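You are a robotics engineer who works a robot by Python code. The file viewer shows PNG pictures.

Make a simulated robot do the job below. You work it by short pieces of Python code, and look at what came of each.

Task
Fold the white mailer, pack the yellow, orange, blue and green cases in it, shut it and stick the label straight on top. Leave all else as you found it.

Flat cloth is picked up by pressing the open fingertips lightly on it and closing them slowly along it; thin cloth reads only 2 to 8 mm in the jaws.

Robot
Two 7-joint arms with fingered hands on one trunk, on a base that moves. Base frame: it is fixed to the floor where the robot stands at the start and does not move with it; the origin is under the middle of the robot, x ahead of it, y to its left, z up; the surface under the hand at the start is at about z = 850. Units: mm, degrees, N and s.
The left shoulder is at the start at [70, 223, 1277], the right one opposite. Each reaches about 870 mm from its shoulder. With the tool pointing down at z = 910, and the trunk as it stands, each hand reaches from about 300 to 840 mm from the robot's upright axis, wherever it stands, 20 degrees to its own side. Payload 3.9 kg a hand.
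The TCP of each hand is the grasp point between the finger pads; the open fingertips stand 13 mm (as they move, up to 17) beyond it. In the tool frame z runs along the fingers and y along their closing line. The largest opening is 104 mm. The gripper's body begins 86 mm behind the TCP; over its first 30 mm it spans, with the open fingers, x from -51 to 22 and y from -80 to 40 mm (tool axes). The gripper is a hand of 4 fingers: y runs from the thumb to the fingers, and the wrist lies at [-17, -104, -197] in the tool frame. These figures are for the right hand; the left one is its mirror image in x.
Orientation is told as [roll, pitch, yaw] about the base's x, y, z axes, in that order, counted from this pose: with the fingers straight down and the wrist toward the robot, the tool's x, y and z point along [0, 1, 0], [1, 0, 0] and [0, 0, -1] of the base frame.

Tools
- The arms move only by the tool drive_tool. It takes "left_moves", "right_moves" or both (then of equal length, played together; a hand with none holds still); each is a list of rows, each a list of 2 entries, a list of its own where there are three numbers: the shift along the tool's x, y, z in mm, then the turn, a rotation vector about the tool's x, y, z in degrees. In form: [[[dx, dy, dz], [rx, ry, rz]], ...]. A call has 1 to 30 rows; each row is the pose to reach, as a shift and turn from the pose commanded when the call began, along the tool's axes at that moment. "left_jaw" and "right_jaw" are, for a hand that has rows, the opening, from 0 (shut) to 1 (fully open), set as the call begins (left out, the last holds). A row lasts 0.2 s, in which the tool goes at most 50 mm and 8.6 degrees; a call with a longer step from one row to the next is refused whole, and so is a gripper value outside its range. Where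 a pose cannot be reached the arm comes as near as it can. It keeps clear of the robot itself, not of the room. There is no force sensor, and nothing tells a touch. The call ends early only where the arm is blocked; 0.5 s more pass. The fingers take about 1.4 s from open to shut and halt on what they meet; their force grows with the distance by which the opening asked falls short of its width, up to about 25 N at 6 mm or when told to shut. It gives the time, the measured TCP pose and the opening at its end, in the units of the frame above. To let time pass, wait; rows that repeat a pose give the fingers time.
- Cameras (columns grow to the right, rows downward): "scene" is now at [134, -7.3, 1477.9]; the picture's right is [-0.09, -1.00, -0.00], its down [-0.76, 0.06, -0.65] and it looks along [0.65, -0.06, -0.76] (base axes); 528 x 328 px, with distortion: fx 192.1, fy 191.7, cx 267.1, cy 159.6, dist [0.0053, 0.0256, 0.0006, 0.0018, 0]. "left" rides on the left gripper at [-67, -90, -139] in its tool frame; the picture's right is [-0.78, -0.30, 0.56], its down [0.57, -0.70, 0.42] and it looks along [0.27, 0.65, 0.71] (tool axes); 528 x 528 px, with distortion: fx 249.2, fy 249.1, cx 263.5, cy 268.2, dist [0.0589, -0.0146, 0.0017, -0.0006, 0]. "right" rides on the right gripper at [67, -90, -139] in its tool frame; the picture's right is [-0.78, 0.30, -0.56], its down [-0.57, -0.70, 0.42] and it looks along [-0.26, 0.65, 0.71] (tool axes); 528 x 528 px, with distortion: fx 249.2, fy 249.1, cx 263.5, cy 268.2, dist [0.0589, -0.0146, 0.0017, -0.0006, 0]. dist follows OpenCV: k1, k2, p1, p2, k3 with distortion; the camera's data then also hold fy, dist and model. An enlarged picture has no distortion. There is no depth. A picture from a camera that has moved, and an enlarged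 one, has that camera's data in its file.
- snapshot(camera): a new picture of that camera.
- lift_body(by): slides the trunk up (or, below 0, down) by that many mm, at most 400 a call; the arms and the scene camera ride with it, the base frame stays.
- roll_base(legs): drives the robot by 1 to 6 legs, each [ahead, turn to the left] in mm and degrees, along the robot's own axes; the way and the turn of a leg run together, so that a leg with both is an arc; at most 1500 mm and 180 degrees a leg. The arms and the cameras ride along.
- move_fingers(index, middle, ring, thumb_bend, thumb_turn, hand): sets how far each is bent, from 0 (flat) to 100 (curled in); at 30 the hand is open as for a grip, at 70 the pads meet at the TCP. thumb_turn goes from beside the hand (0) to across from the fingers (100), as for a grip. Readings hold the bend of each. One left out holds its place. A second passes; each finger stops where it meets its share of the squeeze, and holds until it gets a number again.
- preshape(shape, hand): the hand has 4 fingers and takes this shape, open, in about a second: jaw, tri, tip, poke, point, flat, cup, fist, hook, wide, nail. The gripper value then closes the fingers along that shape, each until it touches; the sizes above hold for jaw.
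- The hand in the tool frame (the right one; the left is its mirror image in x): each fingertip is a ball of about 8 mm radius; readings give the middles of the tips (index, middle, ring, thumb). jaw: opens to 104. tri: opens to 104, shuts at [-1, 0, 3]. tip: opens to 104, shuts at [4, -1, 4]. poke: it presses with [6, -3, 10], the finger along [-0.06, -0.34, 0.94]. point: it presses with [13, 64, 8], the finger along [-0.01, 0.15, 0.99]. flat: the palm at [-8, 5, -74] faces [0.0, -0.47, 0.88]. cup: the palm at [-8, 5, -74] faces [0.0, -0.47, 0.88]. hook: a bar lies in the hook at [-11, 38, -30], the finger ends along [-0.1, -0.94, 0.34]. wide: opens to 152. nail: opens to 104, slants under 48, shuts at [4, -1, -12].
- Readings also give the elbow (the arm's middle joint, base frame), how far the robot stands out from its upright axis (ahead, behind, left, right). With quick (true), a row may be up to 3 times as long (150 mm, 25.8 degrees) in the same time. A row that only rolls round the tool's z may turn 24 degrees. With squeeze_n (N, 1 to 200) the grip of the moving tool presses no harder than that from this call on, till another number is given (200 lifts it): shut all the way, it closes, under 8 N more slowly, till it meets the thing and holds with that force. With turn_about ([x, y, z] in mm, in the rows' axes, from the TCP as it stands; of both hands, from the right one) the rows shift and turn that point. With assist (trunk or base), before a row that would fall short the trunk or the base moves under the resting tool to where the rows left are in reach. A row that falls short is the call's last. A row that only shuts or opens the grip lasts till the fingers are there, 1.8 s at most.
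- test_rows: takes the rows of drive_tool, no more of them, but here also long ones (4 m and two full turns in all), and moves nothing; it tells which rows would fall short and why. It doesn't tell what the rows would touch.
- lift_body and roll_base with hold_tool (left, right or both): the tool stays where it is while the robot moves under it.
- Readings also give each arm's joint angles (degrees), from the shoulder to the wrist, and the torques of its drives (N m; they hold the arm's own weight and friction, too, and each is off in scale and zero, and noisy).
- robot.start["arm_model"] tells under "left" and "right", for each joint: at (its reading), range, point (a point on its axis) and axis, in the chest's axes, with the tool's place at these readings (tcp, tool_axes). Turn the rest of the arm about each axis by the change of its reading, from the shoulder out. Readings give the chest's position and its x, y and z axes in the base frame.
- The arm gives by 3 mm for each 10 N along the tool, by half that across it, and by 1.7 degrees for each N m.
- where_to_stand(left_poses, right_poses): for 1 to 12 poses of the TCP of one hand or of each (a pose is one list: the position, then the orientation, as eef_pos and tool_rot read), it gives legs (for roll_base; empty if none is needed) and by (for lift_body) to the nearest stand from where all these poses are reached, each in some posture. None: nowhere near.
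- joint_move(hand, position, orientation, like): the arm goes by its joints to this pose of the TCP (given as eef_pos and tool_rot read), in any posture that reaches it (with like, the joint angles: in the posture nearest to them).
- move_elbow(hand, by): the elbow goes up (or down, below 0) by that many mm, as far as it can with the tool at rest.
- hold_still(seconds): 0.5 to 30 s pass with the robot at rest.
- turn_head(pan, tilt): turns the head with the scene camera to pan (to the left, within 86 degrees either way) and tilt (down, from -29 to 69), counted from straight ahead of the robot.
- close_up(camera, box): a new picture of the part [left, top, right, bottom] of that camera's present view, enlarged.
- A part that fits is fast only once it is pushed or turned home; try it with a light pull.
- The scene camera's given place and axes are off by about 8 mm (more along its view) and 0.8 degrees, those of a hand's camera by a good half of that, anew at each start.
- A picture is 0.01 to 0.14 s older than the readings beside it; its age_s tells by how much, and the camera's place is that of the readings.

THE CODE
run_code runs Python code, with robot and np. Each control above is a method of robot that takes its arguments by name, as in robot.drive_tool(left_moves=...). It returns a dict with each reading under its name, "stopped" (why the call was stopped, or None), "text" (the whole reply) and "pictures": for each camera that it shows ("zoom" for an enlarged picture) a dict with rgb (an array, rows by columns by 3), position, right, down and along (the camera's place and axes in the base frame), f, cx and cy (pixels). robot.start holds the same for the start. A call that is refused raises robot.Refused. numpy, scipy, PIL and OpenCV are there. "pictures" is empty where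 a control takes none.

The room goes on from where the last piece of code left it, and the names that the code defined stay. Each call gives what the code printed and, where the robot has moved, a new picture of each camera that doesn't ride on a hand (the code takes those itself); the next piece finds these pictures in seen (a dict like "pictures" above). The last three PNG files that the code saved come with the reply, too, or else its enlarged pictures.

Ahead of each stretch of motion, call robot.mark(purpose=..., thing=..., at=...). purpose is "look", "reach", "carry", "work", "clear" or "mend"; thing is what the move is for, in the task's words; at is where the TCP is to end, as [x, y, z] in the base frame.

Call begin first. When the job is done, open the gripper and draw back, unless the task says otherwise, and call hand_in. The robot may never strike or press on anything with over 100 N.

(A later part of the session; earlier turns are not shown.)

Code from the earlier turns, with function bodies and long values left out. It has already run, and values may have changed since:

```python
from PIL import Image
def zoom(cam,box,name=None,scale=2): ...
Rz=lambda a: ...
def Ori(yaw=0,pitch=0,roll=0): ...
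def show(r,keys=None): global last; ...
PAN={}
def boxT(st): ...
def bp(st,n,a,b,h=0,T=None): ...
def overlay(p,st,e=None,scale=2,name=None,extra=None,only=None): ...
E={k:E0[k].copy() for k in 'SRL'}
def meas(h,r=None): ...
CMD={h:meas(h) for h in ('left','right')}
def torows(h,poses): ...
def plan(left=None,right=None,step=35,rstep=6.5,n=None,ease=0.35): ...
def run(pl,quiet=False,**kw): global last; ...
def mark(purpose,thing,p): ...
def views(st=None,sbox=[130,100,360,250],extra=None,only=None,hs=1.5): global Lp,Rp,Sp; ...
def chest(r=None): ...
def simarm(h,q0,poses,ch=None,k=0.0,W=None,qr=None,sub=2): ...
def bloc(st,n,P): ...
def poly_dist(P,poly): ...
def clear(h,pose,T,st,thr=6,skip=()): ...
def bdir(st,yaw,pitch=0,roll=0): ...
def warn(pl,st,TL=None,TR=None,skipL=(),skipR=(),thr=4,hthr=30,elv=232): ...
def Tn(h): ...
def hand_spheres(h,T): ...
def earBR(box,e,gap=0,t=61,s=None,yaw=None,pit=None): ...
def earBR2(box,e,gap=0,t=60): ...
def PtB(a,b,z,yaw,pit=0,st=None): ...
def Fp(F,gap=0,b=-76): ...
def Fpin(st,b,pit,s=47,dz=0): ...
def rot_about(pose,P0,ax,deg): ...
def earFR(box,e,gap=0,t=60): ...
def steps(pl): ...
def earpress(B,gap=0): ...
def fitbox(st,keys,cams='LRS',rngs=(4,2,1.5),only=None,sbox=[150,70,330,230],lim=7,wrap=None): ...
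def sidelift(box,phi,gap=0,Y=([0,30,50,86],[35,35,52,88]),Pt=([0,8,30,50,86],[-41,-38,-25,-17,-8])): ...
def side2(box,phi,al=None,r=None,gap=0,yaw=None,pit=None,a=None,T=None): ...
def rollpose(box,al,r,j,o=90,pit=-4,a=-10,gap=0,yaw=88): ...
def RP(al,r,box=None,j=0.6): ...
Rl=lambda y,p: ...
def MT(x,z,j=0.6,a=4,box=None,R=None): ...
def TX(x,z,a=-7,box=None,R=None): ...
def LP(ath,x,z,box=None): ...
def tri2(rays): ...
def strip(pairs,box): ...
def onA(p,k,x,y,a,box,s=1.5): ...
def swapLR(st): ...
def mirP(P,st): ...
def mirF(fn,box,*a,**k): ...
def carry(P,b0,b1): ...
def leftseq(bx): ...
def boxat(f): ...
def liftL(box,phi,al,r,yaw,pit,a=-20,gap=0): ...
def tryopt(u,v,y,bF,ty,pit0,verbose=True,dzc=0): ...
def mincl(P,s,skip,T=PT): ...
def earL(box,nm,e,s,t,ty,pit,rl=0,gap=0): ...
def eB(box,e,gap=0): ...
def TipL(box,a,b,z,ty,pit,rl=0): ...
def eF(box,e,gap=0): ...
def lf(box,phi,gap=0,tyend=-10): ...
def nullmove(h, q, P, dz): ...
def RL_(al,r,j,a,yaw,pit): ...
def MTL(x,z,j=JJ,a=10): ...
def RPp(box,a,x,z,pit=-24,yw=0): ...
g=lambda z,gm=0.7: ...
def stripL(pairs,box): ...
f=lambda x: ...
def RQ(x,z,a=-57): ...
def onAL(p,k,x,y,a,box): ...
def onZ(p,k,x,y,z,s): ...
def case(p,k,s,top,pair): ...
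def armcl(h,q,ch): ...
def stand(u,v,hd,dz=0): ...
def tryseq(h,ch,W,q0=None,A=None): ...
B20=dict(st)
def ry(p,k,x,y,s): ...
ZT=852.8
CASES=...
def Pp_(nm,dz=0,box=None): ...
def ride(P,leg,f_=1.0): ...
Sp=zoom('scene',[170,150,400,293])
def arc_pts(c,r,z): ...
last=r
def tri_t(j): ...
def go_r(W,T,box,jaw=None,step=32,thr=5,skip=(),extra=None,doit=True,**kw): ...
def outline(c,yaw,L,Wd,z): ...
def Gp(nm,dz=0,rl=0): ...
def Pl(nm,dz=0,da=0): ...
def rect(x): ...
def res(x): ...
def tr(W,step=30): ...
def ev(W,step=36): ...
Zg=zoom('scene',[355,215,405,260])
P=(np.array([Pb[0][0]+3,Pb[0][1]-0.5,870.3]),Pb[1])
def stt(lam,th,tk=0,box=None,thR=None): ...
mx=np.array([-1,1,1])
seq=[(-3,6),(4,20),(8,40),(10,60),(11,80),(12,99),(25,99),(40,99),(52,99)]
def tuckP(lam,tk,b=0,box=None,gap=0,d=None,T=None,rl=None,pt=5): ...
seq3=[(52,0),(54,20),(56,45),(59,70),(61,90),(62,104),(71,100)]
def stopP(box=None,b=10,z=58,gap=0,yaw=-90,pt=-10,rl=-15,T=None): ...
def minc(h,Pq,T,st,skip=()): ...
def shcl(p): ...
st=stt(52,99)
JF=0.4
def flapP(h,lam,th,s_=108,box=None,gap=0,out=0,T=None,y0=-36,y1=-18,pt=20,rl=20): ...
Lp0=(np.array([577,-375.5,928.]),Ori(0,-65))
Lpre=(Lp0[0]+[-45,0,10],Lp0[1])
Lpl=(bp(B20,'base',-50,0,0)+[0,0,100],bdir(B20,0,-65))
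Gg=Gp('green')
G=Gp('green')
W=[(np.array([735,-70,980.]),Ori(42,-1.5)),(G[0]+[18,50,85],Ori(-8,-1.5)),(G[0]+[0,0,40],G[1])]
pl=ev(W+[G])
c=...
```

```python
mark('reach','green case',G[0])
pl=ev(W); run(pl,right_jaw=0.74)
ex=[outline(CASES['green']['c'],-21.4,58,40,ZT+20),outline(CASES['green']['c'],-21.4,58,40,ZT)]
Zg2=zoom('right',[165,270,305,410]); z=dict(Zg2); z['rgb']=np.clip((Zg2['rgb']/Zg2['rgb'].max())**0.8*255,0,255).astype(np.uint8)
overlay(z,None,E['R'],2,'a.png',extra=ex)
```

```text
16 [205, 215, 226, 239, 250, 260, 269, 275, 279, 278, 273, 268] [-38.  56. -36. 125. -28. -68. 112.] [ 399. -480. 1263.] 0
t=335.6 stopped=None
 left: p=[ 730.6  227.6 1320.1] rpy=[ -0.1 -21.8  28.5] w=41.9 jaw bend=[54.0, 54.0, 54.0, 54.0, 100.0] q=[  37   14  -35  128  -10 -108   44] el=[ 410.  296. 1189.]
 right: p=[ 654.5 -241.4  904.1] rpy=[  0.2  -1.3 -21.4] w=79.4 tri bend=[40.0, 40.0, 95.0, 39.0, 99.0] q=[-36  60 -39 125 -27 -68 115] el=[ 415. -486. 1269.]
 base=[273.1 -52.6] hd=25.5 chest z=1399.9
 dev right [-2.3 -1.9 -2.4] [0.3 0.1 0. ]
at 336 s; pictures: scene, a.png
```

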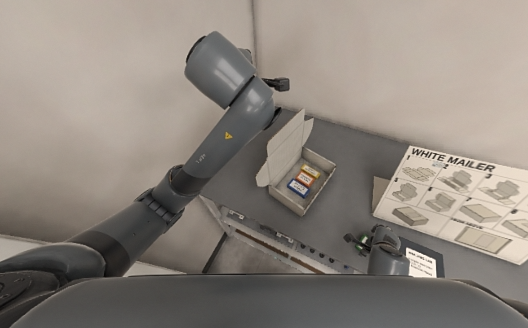

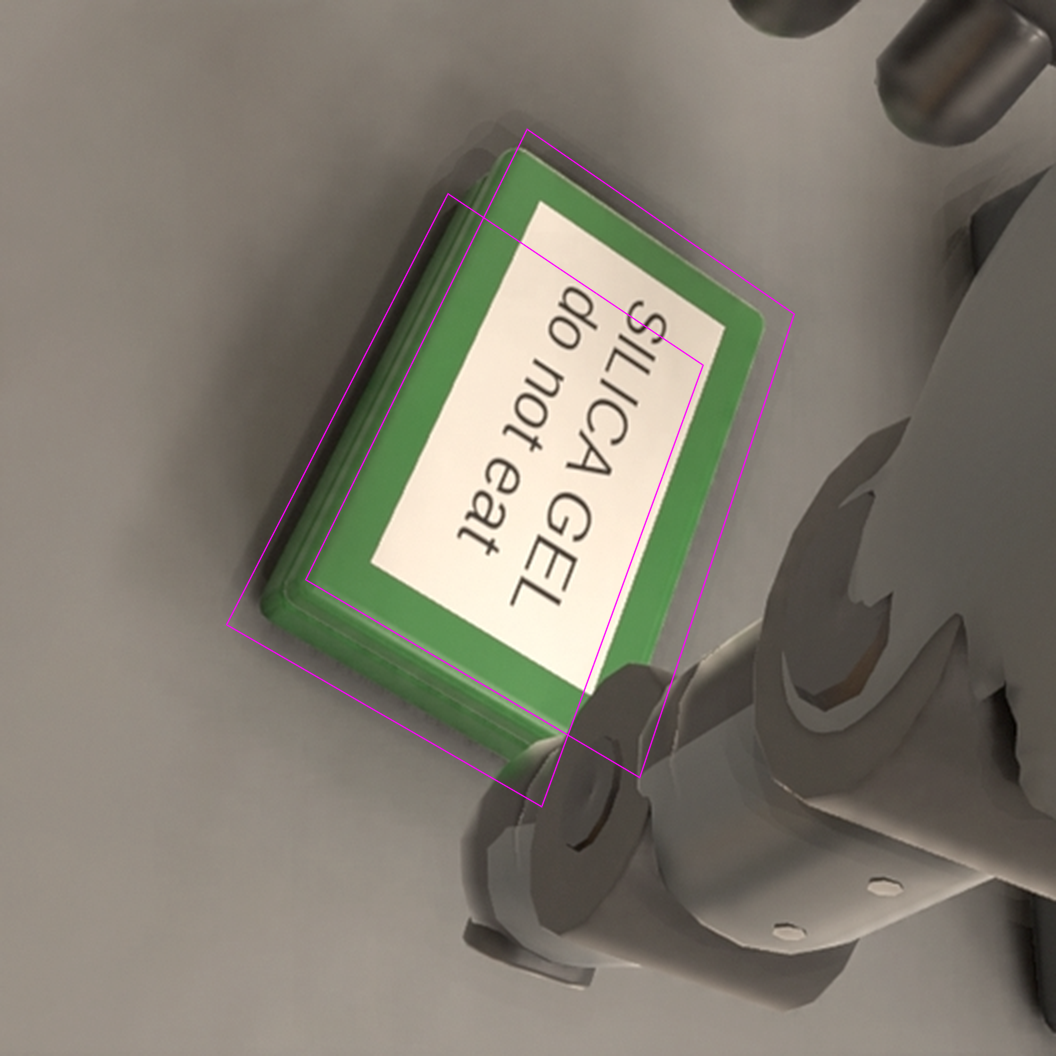

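```python
A_=[(540,202),(725,326),(593,694),(371,561)]; B_=[(535,182),(658,280),(544,445),(420,342)]
for zz in (15,17,20):
    O=np.array([onZ(Zg2,'R',x,y,ZT+zz,2) for x,y in A_]); O2=np.array([onZ(Zg,'S',x,y,ZT+zz,2) for x,y in B_]); d=O[0]+O[1]-O[2]-O[3]
    print(zz,O.mean(0).round(1),O2.mean(0).round(1),np.degrees(np.arctan2(d[1],d[0])).round(1),np.linalg.norm(O[0]-O[3]).round(1),np.linalg.norm(O2[0]-O2[3]).round(1))
O=np.array([onZ(Zg2,'R',x,y,ZT+16.5,2) for x,y in A_]); d=O[0]+O[1]-O[2]-O[3]
CASES['green'].update(c=O.mean(0)[:2],yaw=np.degrees(np.arctan2(d[1],d[0])))
G=Gp('green'); G=(G[0]+[1.5,1.5,1.2],G[1])
run(plan(right=[G],step=16),quiet=True); print(meas('right')[0].round(1))
run({'right':[G]},right_jaw=0.0,squeeze_n=14); print(last['right_fingertips'])
views(B20,sbox=[250,130,370,240])
```

```text
15 [ 658.1 -240.6  867.8] [ 659.  -241.4  867.8] -21.4 47.2 47.8
17 [ 657.3 -239.4  869.8] [ 658.2 -240.6  869.8] -21.4 46.6 47.6
20 [ 656.2 -237.8  872.8] [ 656.8 -239.5  872.8] -21.4 45.8 47.4
 dev right [-2.5 -0.3 -0.3] [0.3 0.1 0.1]
[ 656.6 -238.5  867.4]
t=338.0 stopped=None
 left: p=[ 730.7  227.6 1320. ] rpy=[ -0.1 -21.8  28.5] w=41.9 jaw bend=[54.0, 54.0, 54.0, 54.0, 100.0] q=[  37   14  -35  128  -10 -108   44] el=[ 410.  296. 1189.]
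 right: p=[ 656.5 -238.6  867.7] rpy=[  0.2  -1.3 -21.3] w=59.2 tri bend=[51.0, 50.0, 95.0, 44.0, 99.0] q=[-33  55 -41 117 -29 -65 116] el=[ 411. -471. 1243.]
 base=[273.1 -52.6] hd=25.5 chest z=1399.9
 dev right [-2.5 -0.4  0. ] [0.3 0.1 0.1]
[[10.5, 31.9, 4.1], [-11.4, 33.1, 4.4], [-30.3, -7.2, -54.3], [0.7, -42.2, 2.7]]
at 338 s; pictures: scene, a.png, b.png
```

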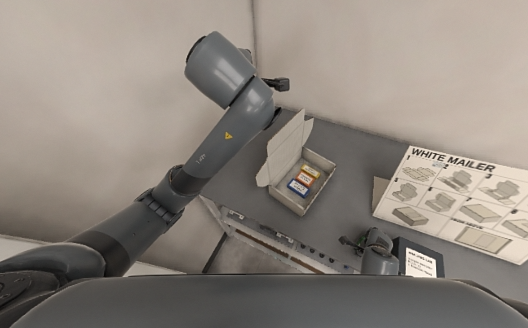

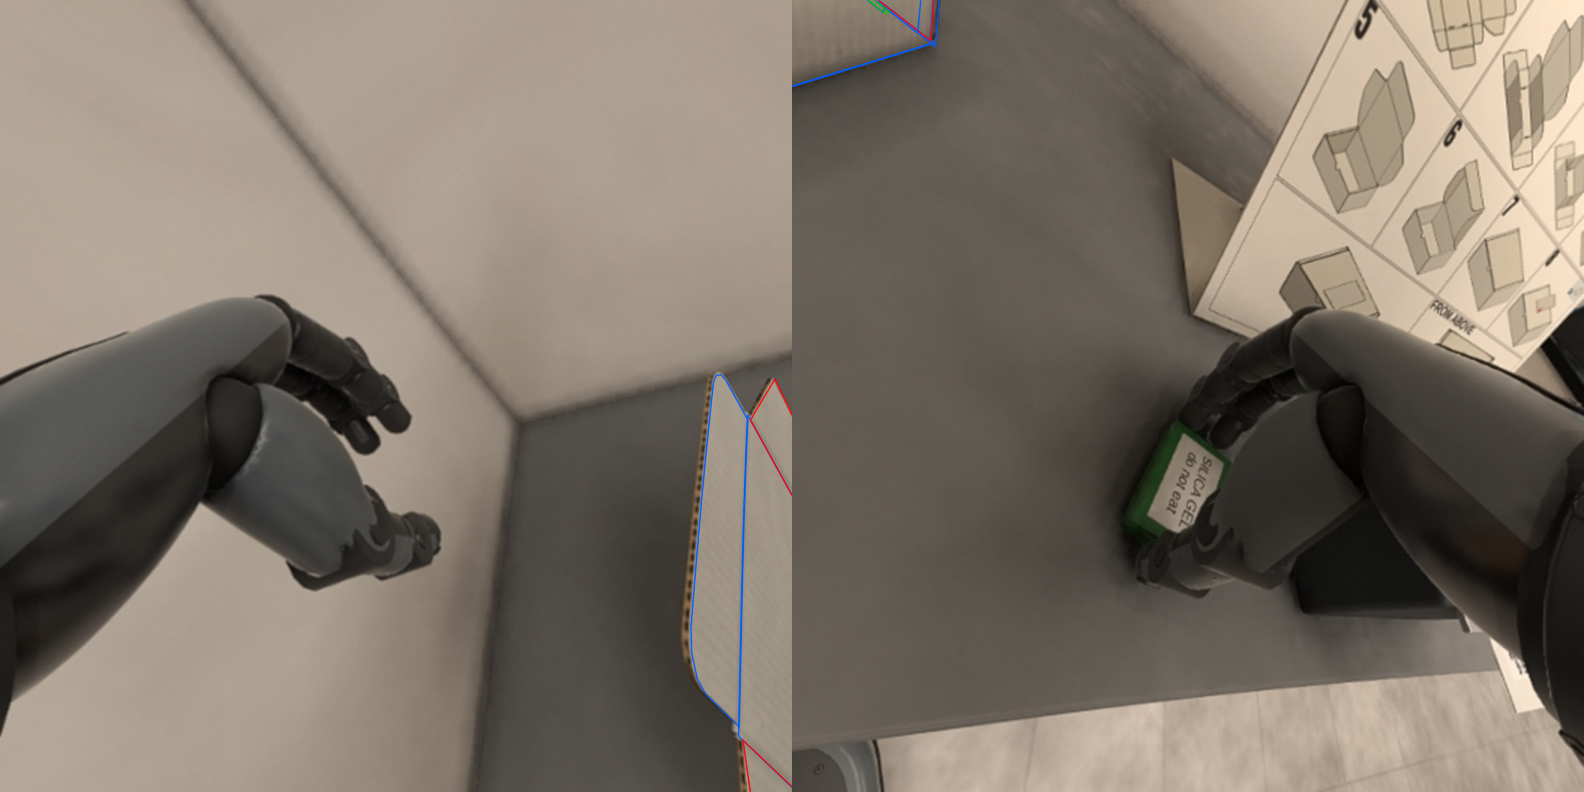

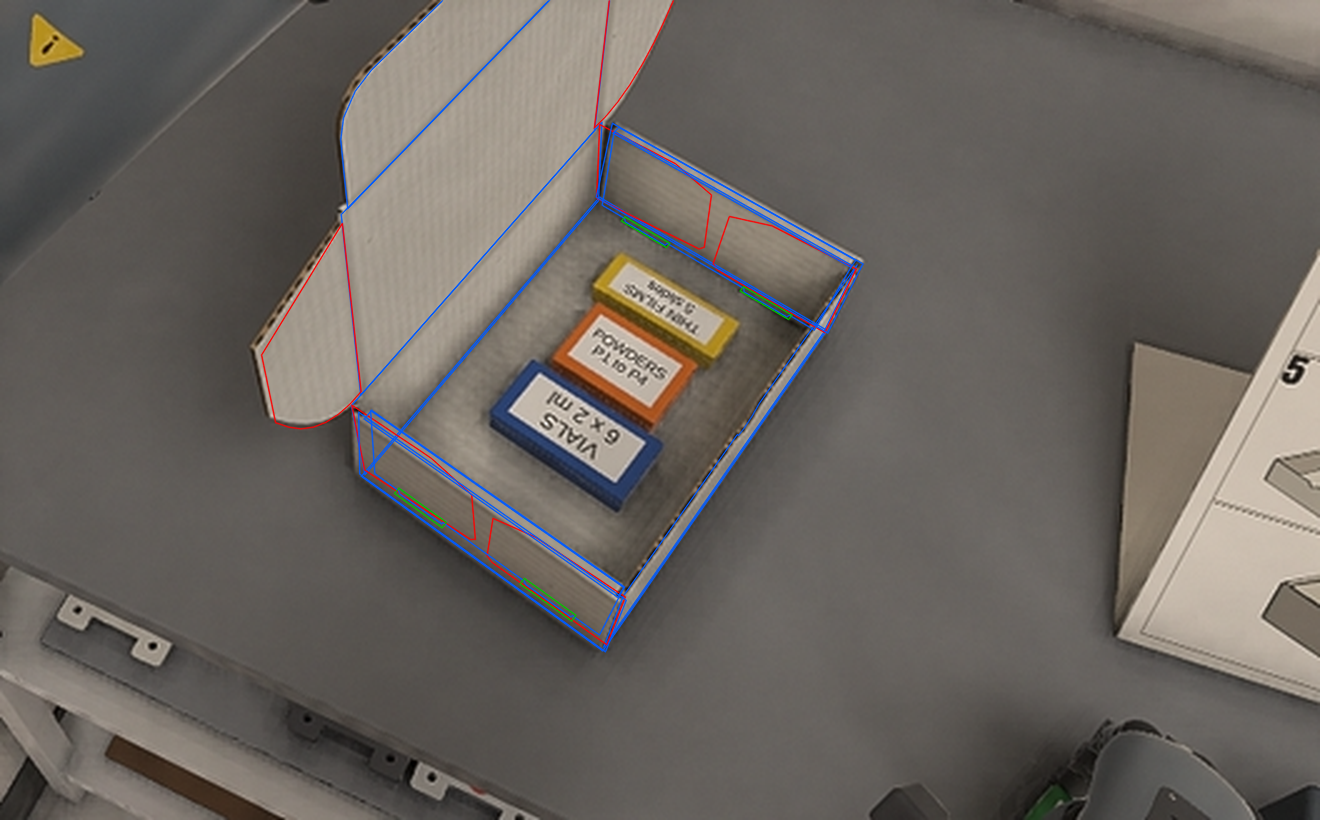

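```python
eb=bloc(B20,'base',np.array([onZ(Sp,'S',x,y,854.6+18,2.5) for x,y in [(490,412),(622,497)]])); print(eb.round(1))
CASES['green']['b']=float(np.clip(eb[:,1].mean()+7+19,80,86)); print(CASES['green']['b'])
Pg=Pl('green',da=4)
W=[(G[0]+[0,2,40],G[1]),(G[0]+[18,50,92],Ori(-8,-1.5)),(np.array([722,-60,985.]),Ori(42,-1.5)),(Pg[0]+[3,-14,108],Ori(73,-1.5)),(Pg[0]+[0,0,80],Pg[1]),(Pg[0]+[0,0,35],Pg[1])]
pl=ev(W); t=robot.test_rows(right_moves=torows('right',pl['right'][:30]))['text']; print(t[:50])
for p,R in pl['right'][2:]+[Pg]:
    c=clear('right',(p,R),np.array(last['right_fingertips']),B20,9)
    if c: print(p.round(),c)
if t.startswith('every'):
    mark('carry','green case',Pg[0])
    r=run({'right':pl['right'][:3]},quiet=True); print(r['right_gripper_width'],r['right_fingertips'])
    if 52<r['right_gripper_width']<62: run({'right':pl['right'][3:]})
    views(B20,sbox=[250,130,370,240],extra=[outline(Pg[0][:2]-4*np.array([0.227,0.974]),76.9,58,38,854.6)])
```

```text
[[ 41.6  53.8  17.8]
 [-44.6  51.9  17.8]]
80.0
19 [259, 250, 241, 233, 228, 226, 226, 227, 226, 217, 211, 205] [ 25.  53. -70. 108.  27. -31.  23.] [ 630. -357. 1232.] 0
every row is in reach
right fingertips at the last
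[722.  65. 868.] {'base': 'th3:2', 'table': 'th3:4'}
 dev right [ 0.3 -0.9  0.2] [-0.1 -0.1 -0. ]
52.9 [[10.0, 33.1, 4.1], [-11.5, 31.4, 3.5], [-30.2, -5.7, -62.4], [0.5, -39.5, 2.5]]
t=343.1 stopped=None
 left: p=[ 730.7  227.7 1320. ] rpy=[ -0.1 -21.8  28.5] w=41.9 jaw bend=[54.0, 54.0, 54.0, 54.0, 100.0] q=[  37   14  -35  128  -10 -108   45] el=[ 412.  296. 1189.]
 right: p=[719.7  63.3 901.7] rpy=[ 0.2 -1.6 77.2] w=52.4 tri bend=[51.0, 52.0, 100.0, 48.0, 99.0] q=[ 27  54 -73 108  26 -29  26] el=[ 637. -355. 1236.]
 base=[273.1 -52.6] hd=25.5 chest z=1400.2
 dev right [-2.2 -2.1 -1.6] [0.1 0.2 0.3]
at 343 s; pictures: scene, a.png, b.png
```

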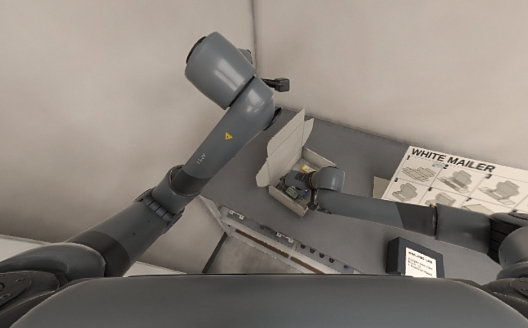

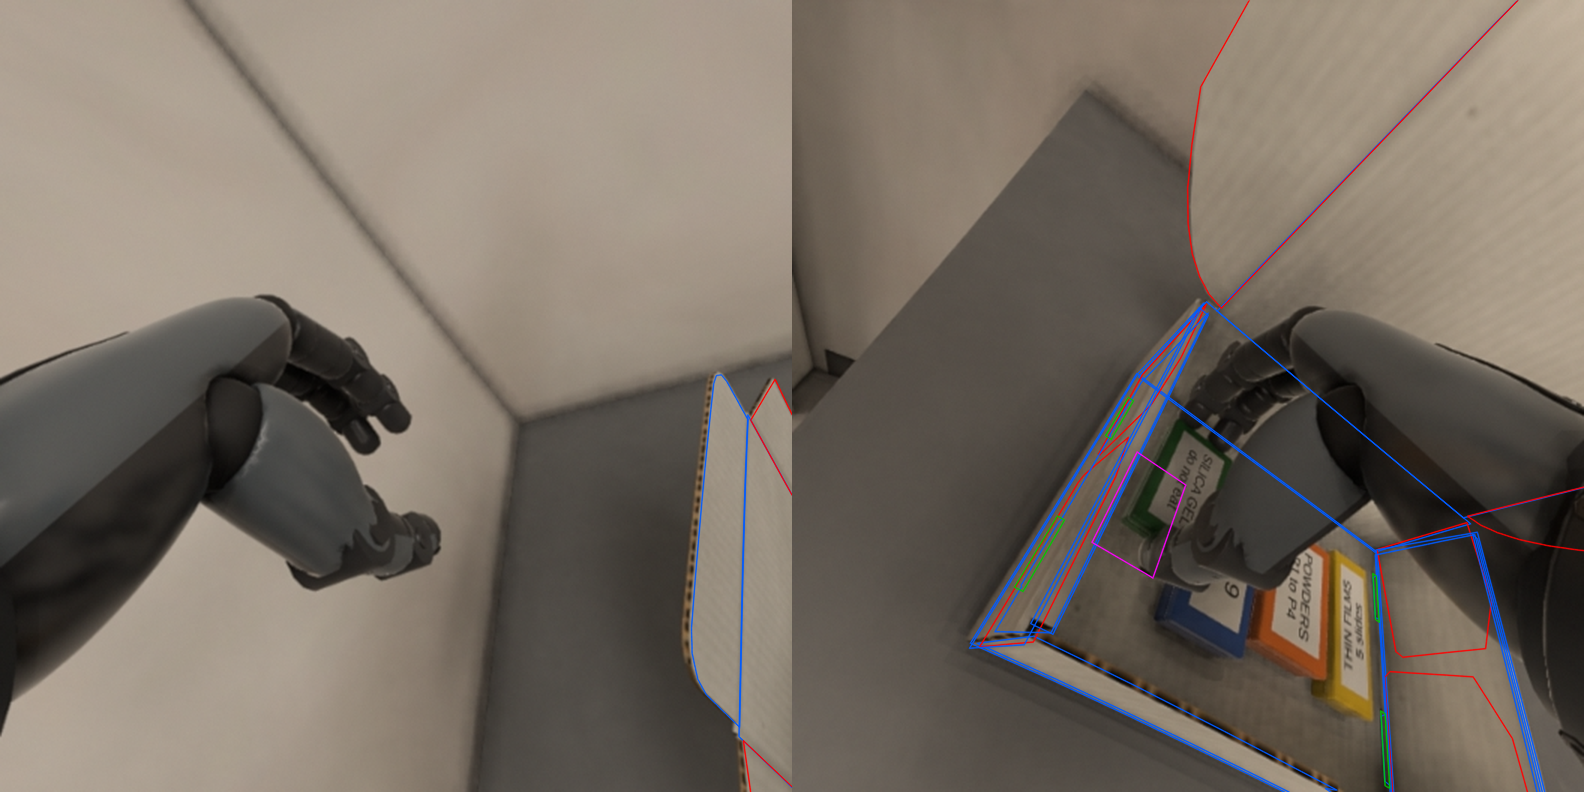

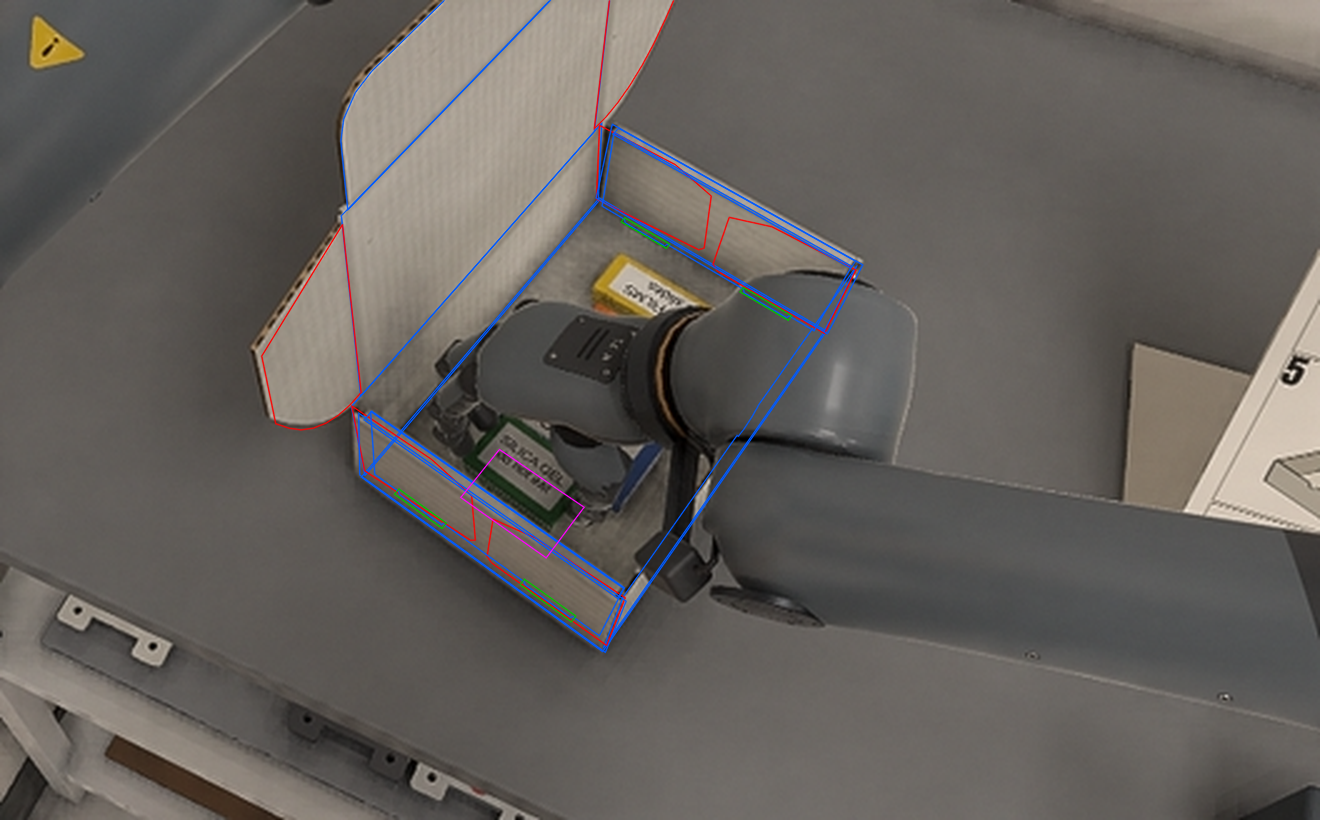

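```python
P=(np.array([Pg[0][0]+1,Pg[0][1]+1,869.3]),Pg[1])
run(plan(right=[P],step=14),quiet=True)
mark('clear','green case',P[0]+[0,0,100])
run({'right':[P]},right_jaw=0.7)
views(B20,sbox=[250,130,370,240])
TLs=np.array([[7,8,4],[-11,8,4],[-30,8,0],[0,-9,3.]]); TRs=tri_t(JF)
def flapO(h,th,box=None):
    st=box or B20; f=np.clip((th-40)/59,0,1); f=3*f*f-2*f**3
    return bdir(st,-45+27*f,18,20) if h=='right' else bdir(st,-17-8*f,-5,-38)
def flapP(h,lam,th,s_=108,box=None,gap=0,d0=None,T=None,R=None):
    st=stt(lam,th,box=box); k=st['scale']; sg=1 if h=='right' else -1
    hc=66.3-(D0[h] if d0 is None else d0)-DR[h]*np.clip((th-5)/94,0,1)
    T=(TRs if sg>0 else TLs) if T is None else T; R=flapO(h,th,box) if R is None else R; off=T[0]*(1 if sg>0 else mx)
    c=bp(st,'dR' if sg>0 else 'dL',153.5+s_/k,-sg*(112.5+hc/k),-(9.25+gap)/k)
    return (c-R@off,R)
D0={'right':6,'left':4}; DR={'right':10,'left':13}
for h,T,pn in (('right',TRs,'dR'),('left',TLs,'dL')):
  for lam,th in [(-3,6),(4,20),(8,40),(11,70),(12,99),(52,99)]:
    Pq=flapP(h,lam,th); st=stt(lam,th); tp=bloc(st,pn,Pq[0]+(T*(1 if h=='right' else mx))@Pq[1].T); dd=poly_dist(tp,PAN[pn]['poly'])*1.013-8
    print(h[0],lam,th,'d',dd.round(1),'z',tp[:,2].round(),minc(h,Pq,T,st,('idx3','mid3','th3')),round(shcl(Pq[0]+Pq[1]@[-17,-104,-197])))
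```

```text
dev right [-3.9 -1.2  1.4] [0.1 0.1 0.3]
t=345.4 stopped=None
 left: p=[ 730.8  227.6 1320. ] rpy=[ -0.1 -21.8  28.5] w=41.9 jaw bend=[54.0, 54.0, 54.0, 54.0, 100.0] q=[  37   14  -35  128  -10 -108   45] el=[ 412.  296. 1189.]
 right: p=[720.6  65.7 867.5] rpy=[ 0.2 -1.5 77.2] w=73.4 tri bend=[42.0, 42.0, 96.0, 42.0, 99.0] q=[ 25  50 -74 101  25 -26  24] el=[ 629. -344. 1221.]
 base=[273.1 -52.6] hd=25.5 chest z=1400.2
 dev right [-2.2 -0.7 -1.8] [0.  0.2 0.3]
r -3 6 d [-0.5 -0.5 48.4 32.5] z [-9.  4. 45. 40.] (np.float64(3.5), 'dR:idx2') 202
r 4 20 d [-0.5 -0.2 45.8 36. ] z [-9.  1. 31. 43.] (np.float64(6.4), 'dR:idx2') 178
r 8 40 d [-0.5  1.1 44.4 37.1] z [-9. -5. 13. 45.] (np.float64(9.2), 'dR:idx2') 156
r 11 70 d [-0.5  9.4 48.4 29.1] z [ -9. -18. -29.  27.] (np.float64(9.6), 'dR:idx2') 140
r 12 99 d [-0.5 17.7 58.  28.4] z [ -9. -27. -58.  -8.] (np.float64(3.7), 'dR:idx2') 145
r 52 99 d [-0.5 17.9 48.1 23.3] z [ -9. -27. -52.  -4.] (np.float64(3.2), 'dR:idx2') 72
l -3 6 d [-0.5  8.7 24.8  0.2] z [ -9. -16. -24.   3.] (np.float64(3.8), 'dL:idx2') 505
l 4 20 d [-0.5  8.8 24.3  0.2] z [ -9. -18. -28.   1.] (np.float64(6.5), 'dL:idx2') 489
l 8 40 d [-0.5 10.7 25.9  0.9] z [ -9. -20. -34.  -5.] (np.float64(8.2), 'dL:idx2') 468
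l 11 70 d [-0.5 12.9 29.7  6.3] z [ -9. -22. -39. -15.] (np.float64(7.4), 'dL:idx2') 447
l 12 99 d [-0.5 11.1 25.5 14. ] z [ -9. -21. -35. -23.] (np.float64(3.1), 'dL:idx2') 432
l 52 99 d [-0.5 12.5 28.1 13.8] z [ -9. -22. -37. -23.] (np.float64(2.3), 'dL:idx2') 388
at 345 s; pictures: scene, a.png, b.png
```

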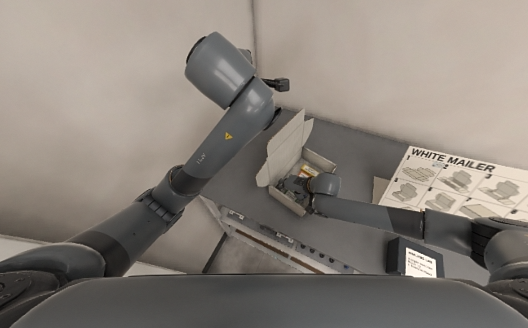

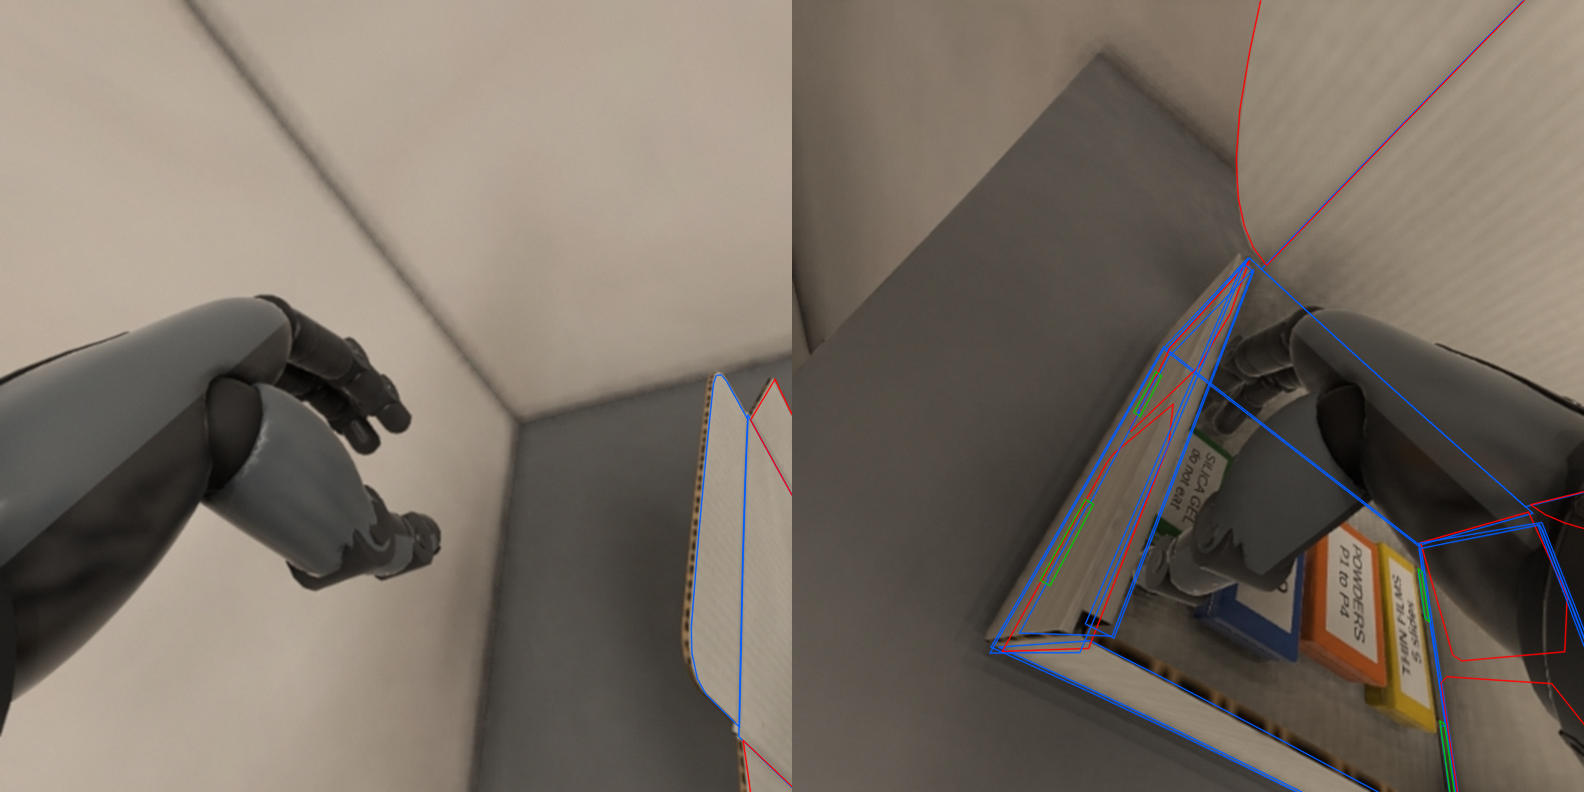

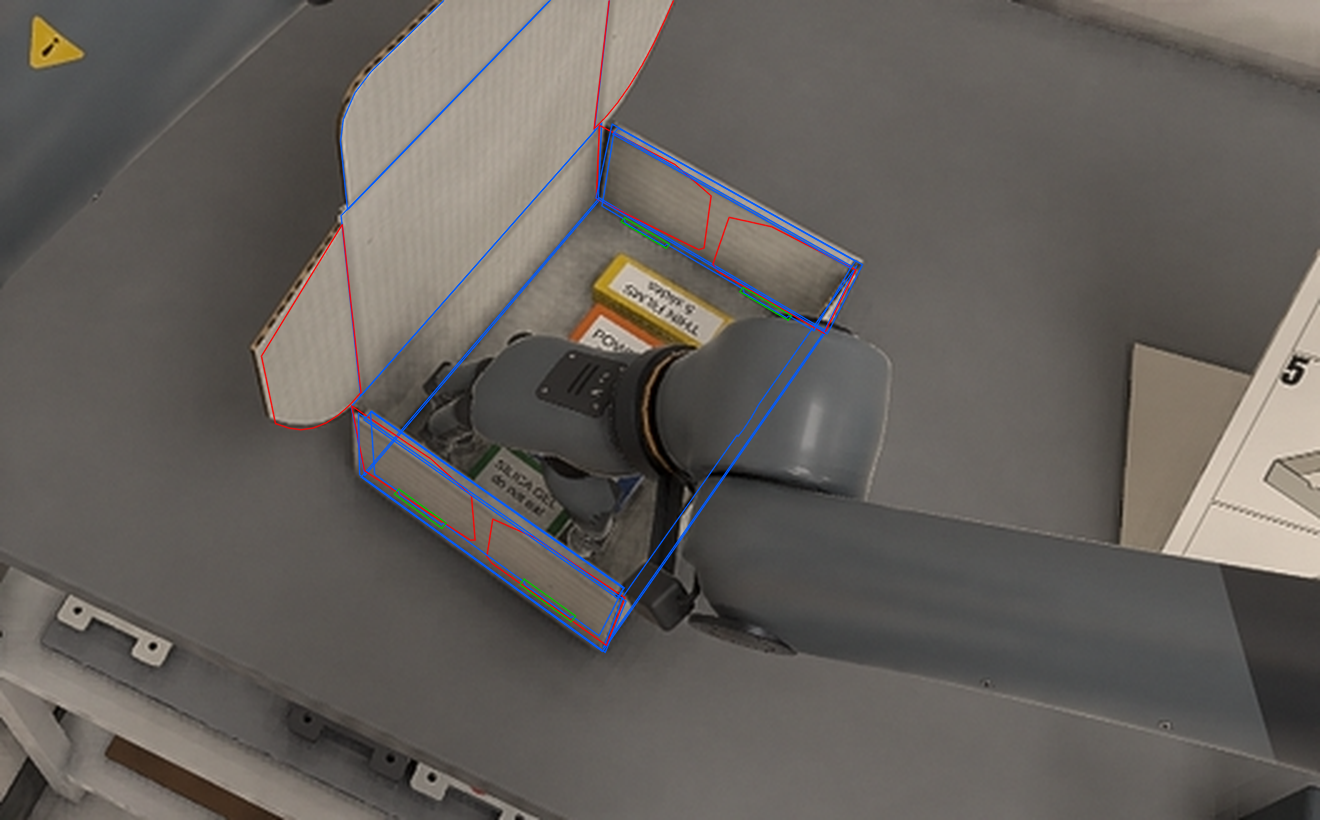

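```python
ua=Rz(B20['yaw'])@[1,0,0]; ub=Rz(B20['yaw'])@[0,1,0]; uz=np.array([0,0,1.])
def sh(Pq,a=0,b=0,z=0): return (Pq[0]+a*ua+b*ub+z*uz,Pq[1])
R0p=flapP('right',-3.5,8); L0p=flapP('left',-3.5,4)
Rpre=sh(R0p,2.5,-18); Lpre=sh(L0p,2.5,16)
WR=[sh(P,0,0,60),sh(P,-4,-8,108),(bp(B20,'base',5,-90,150),bdir(B20,-22,8,10)),sh(R0p,-45,-30,0),sh(R0p,-14,-30,0),Rpre]
WL=[(np.array([665,235,1220.]),Ori(40,-16,-14)),sh(L0p,14,50,50),Lpre]
pl=plan(left=WL,right=WR,step=30,rstep=7); n=len(pl['left']); print(n)
TRl=[tri_t(0.7)]*7+[TRs]*(n-7)
print('bad',warn(pl,B20,TL=TLs,TR=TRl,thr=5,skipR=('base','table'),elv=310))
ch=chest()
for h in ('left','right'):
    ps=pl[h]+[flapP(h,l,t) for l,t in [(-3,6),(4,20),(8,40),(10,55),(11,70),(12,85),(12,99),(22,99),(32,99),(42,99),(52,99)]]
    o=simarm(h,last[h+'_joint angles'],ps,k=0.01,sub=1)
    for i in list(range(3,len(o),5))+[len(o)-1]: print(h[0],i,o[i][0].round().astype(int),o[i][1].round(),round(o[i][2]),armcl(h,o[i][0],ch)[0])
    ps2=ps[1::2] if len(ps)>30 else ps
    print(robot.test_rows(**{h+'_moves':torows(h,ps2+[ps[-1]])})['text'].split('\n')[0][:300])
```

```text
18
left q [-28.  15. -43. 124. -43. -50.  95.] el [ 108.  168. 1140.] max v 294 err 0 rows 18
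right q [ 59.  42. -60.  60.  84. -57.  26.] el [ 722. -228. 1319.] max v -228 err 0 rows 18
bad 0
l 3 [  23   16  -36  136  -15 -103   50] [ 345.  286. 1148.] 0 587.0
l 8 [ -5  20 -40 143 -24 -84  65] [ 202.  250. 1121.] 0 598.0
l 13 [-31  21 -43 137 -38 -56  90] [  82.  185. 1154.] 0 589.0
l 18 [-26  12 -44 122 -44 -51  94] [ 123.  163. 1133.] 0 522.0
l 23 [-22   5 -52 112 -49 -50  95] [ 156.  138. 1124.] 0 456.0
l 28 [-22   2 -53  96 -61 -42 109] [ 165.  125. 1124.] 0 405.0
l 28 [-22   2 -53  96 -61 -42 109] [ 165.  125. 1124.] 0 405.0
every row is in reach
r 3 [ 29  60 -71 117  31 -34  26] [ 648. -370. 1267.] 0 218.0
r 8 [ 41  64 -67 108  60 -39  23] [ 679. -360. 1313.] 0 160.0
r 13 [ 54  53 -61  74  85 -53  21] [ 714. -287. 1323.] 0 146.0
r 18 [ 57  45 -60  67  81 -56  31] [ 720. -245. 1317.] 0 171.0
r 23 [ 49  55 -55  79  91 -61   5] [ 705. -307. 1314.] 0 134.0
r 28 [ 41  55 -55  78  90 -58  -5] [ 687. -322. 1287.] 0 72.0
r 28 [ 41  55 -55  78  90 -58  -5] [ 687. -322. 1287.] 0 72.0
every row is in reach
at 345 s; pictures: scene
```

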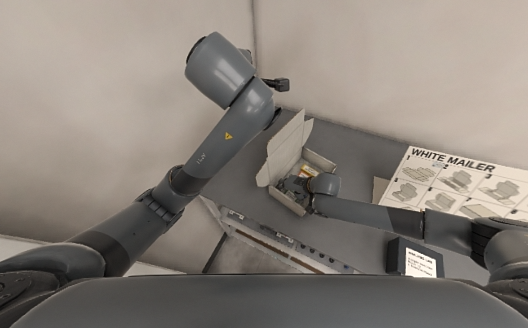

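```python
WL=[(np.array([705,250,1190.]),Ori(34,-14,-6)),sh(flapP('left',-3.5,4,R=Ori(50,-8,-24)),38,22,35),sh(L0p,12,24,6),Lpre]
pl=plan(left=WL,right=WR,step=30,rstep=7); n=len(pl['left']); print(n)
bad=warn(pl,B20,TL=TLs,TR=[tri_t(0.7)]*7+[TRs]*(n-7),thr=5,skipR=('base','table'),elv=310)
o=simarm('left',last['left_joint angles'],pl['left'],k=0.01,sub=1); print([(int(x[0][3]),x[1].round().astype(int).tolist()) for x in o[::2]])
print([p[0].round().tolist() for p in pl['right'][4:9]])
if not bad:
    mark('reach','white mailer (dust flaps)',Rpre[0])
    run({h:ps[:7] for h,ps in pl.items()},left_jaw=0.0)
```

```text
18
left q [-29.  14. -43. 124. -43. -49.  93.] el [ 107.  161. 1140.] max v 295 err 0 rows 18
right q [ 59.  42. -60.  60.  84. -57.  26.] el [ 722. -228. 1319.] max v -228 err 0 rows 18
[(128, [399, 295, 1180]), (129, [372, 295, 1164]), (129, [339, 291, 1148]), (129, [305, 285, 1136]), (131, [249, 269, 1123]), (133, [187, 247, 1123]), (132, [145, 225, 1129]), (129, [118, 198, 1136]), (126, [102, 169, 1143])]
[[730.0, 60.0, 978.0], [744.0, 55.0, 986.0], [768.0, 49.0, 991.0], [800.0, 41.0, 995.0], [836.0, 34.0, 998.0]]
t=347.4 stopped=None
 left: p=[ 704.1  249.5 1190.1] rpy=[ -6.1 -13.9  34.2] w=0.2 jaw bend=[70.0, 70.0, 70.0, 70.0, 100.0] q=[ 15  18 -36 130 -13 -94  52] el=[ 305.  287. 1136.]
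 right: p=[766.   48.4 987.9] rpy=[ 3.9  1.6 69.2] w=73.4 tri bend=[42.0, 42.0, 95.0, 42.0, 99.0] q=[ 36  65 -70 118  44 -37  29] el=[ 668. -371. 1305.]
 base=[273.1 -52.6] hd=25.5 chest z=1399.9
 dev left [-0.7 -0.5  0.6] [-0.1  0.1  0.1]
 dev right [-2.  -0.1 -3. ] [-0.2  0.1  0.1]
at 347 s; pictures: scene
```

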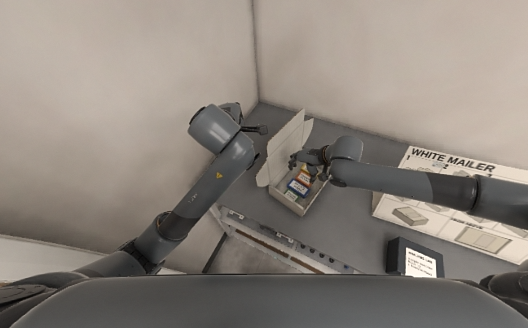

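```python
run({h:ps[7:] for h,ps in pl.items()},right_jaw=JF)
print(last['left_fingertips'],last['right_fingertips'])
views(B20,sbox=[235,90,365,230])
```

```text
t=350.1 stopped=None
 left: p=[ 624.9  182.8 1033.1] rpy=[-38.   -4.9  59.9] w=0.2 jaw bend=[70.0, 71.0, 71.0, 70.0, 100.0] q=[-28  15 -43 124 -43 -50  95] el=[ 108.  170. 1139.]
 right: p=[ 989.1   73.3 1046. ] rpy=[20.  18.2 32.1] w=40.8 tri bend=[54.0, 54.0, 95.0, 54.0, 100.0] q=[ 61  44 -64  61  87 -55  26] el=[ 724. -230. 1329.]
 base=[273.1 -52.6] hd=25.5 chest z=1401.8
 dev left [ 0.2 -1.5 -0.3] [-0.1  0.1  0. ]
 dev right [-2.8  0.3  1.1] [-0.1  0.2  0.2]
[[-6.9, 3.7, 4.1], [10.5, 5.4, 3.1], [29.4, 3.5, -0.4], [2.4, -1.4, 0.8]] [[8.8, 29.1, 3.9], [-10.4, 29.0, 3.8], [-29.1, -7.3, -54.5], [-0.2, -28.8, 3.4]]
at 352 s; pictures: scene, a.png, b.png
```

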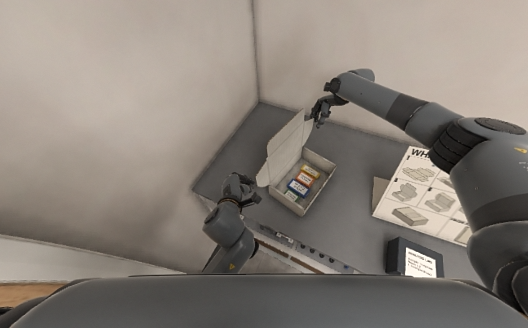

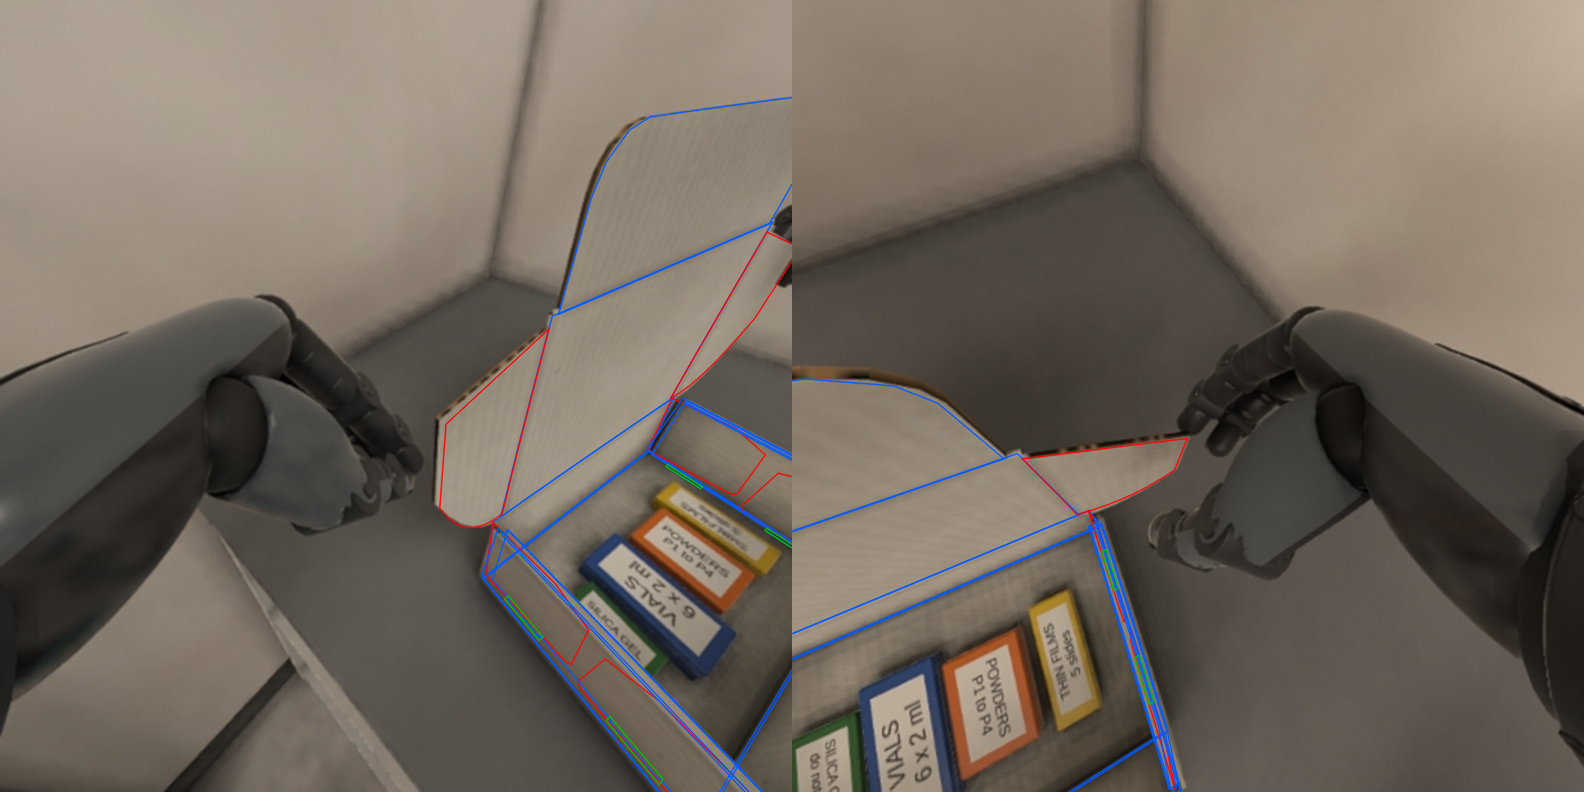

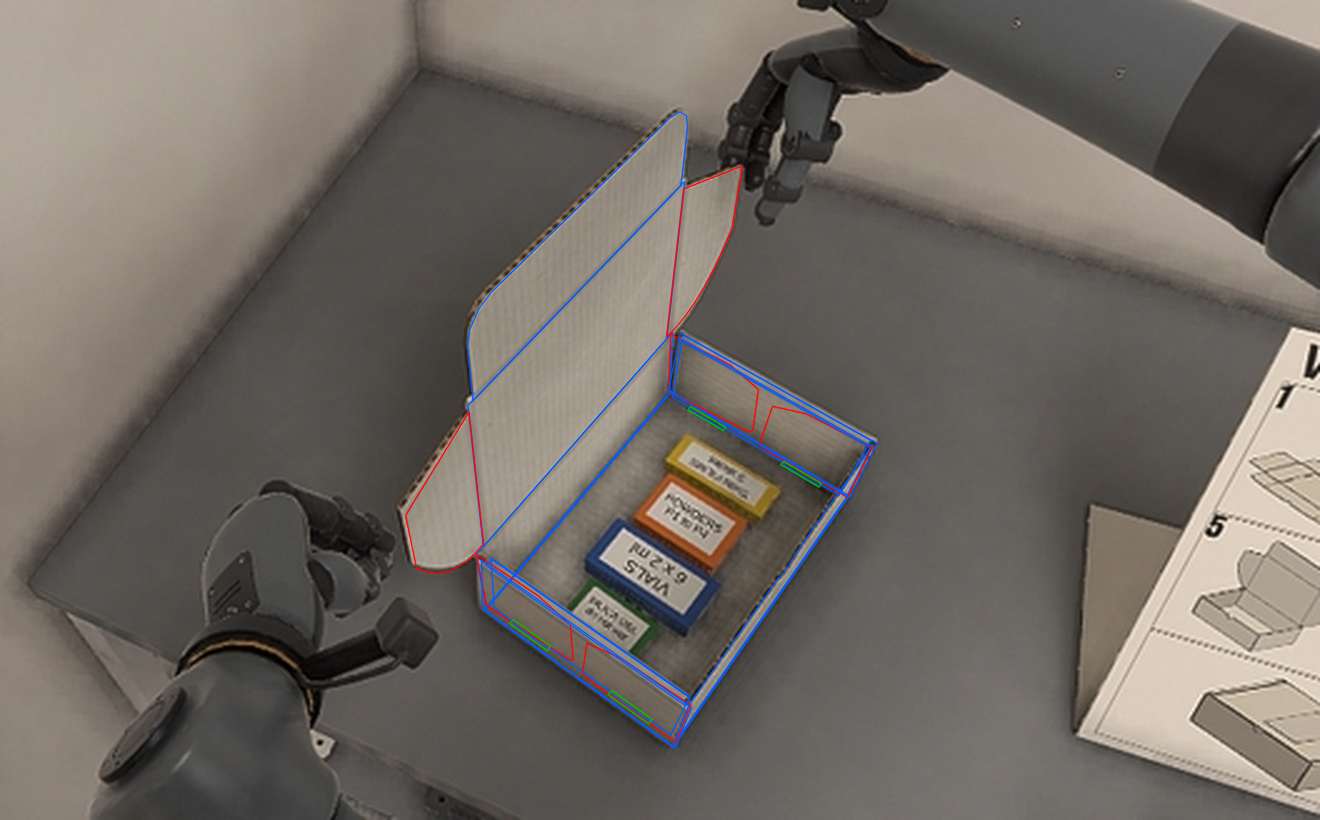

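```python
ZL=zoom('left',[240,200,400,360]); ZR=zoom('right',[130,220,320,410]); ZS=zoom('scene',[255,100,335,205])
def ov(z,k,s=2,st=None,only=None):
    zz=dict(z); zz['rgb']=np.clip((z['rgb']/z['rgb'].max())**0.8*255,0,255).astype(np.uint8); return overlay(zz,st,E[k],s,only=only)
Image.fromarray(ov(ZL,'L',2,B20,['dL'])).save('a.png'); Image.fromarray(ov(ZR,'R',2,B20,['dR'])).save('b.png'); Image.fromarray(ov(ZS,'S',3,B20,['dR','dL'])).save('c.png')
```

```text
at 355 s; pictures: a.png, b.png, c.png
```

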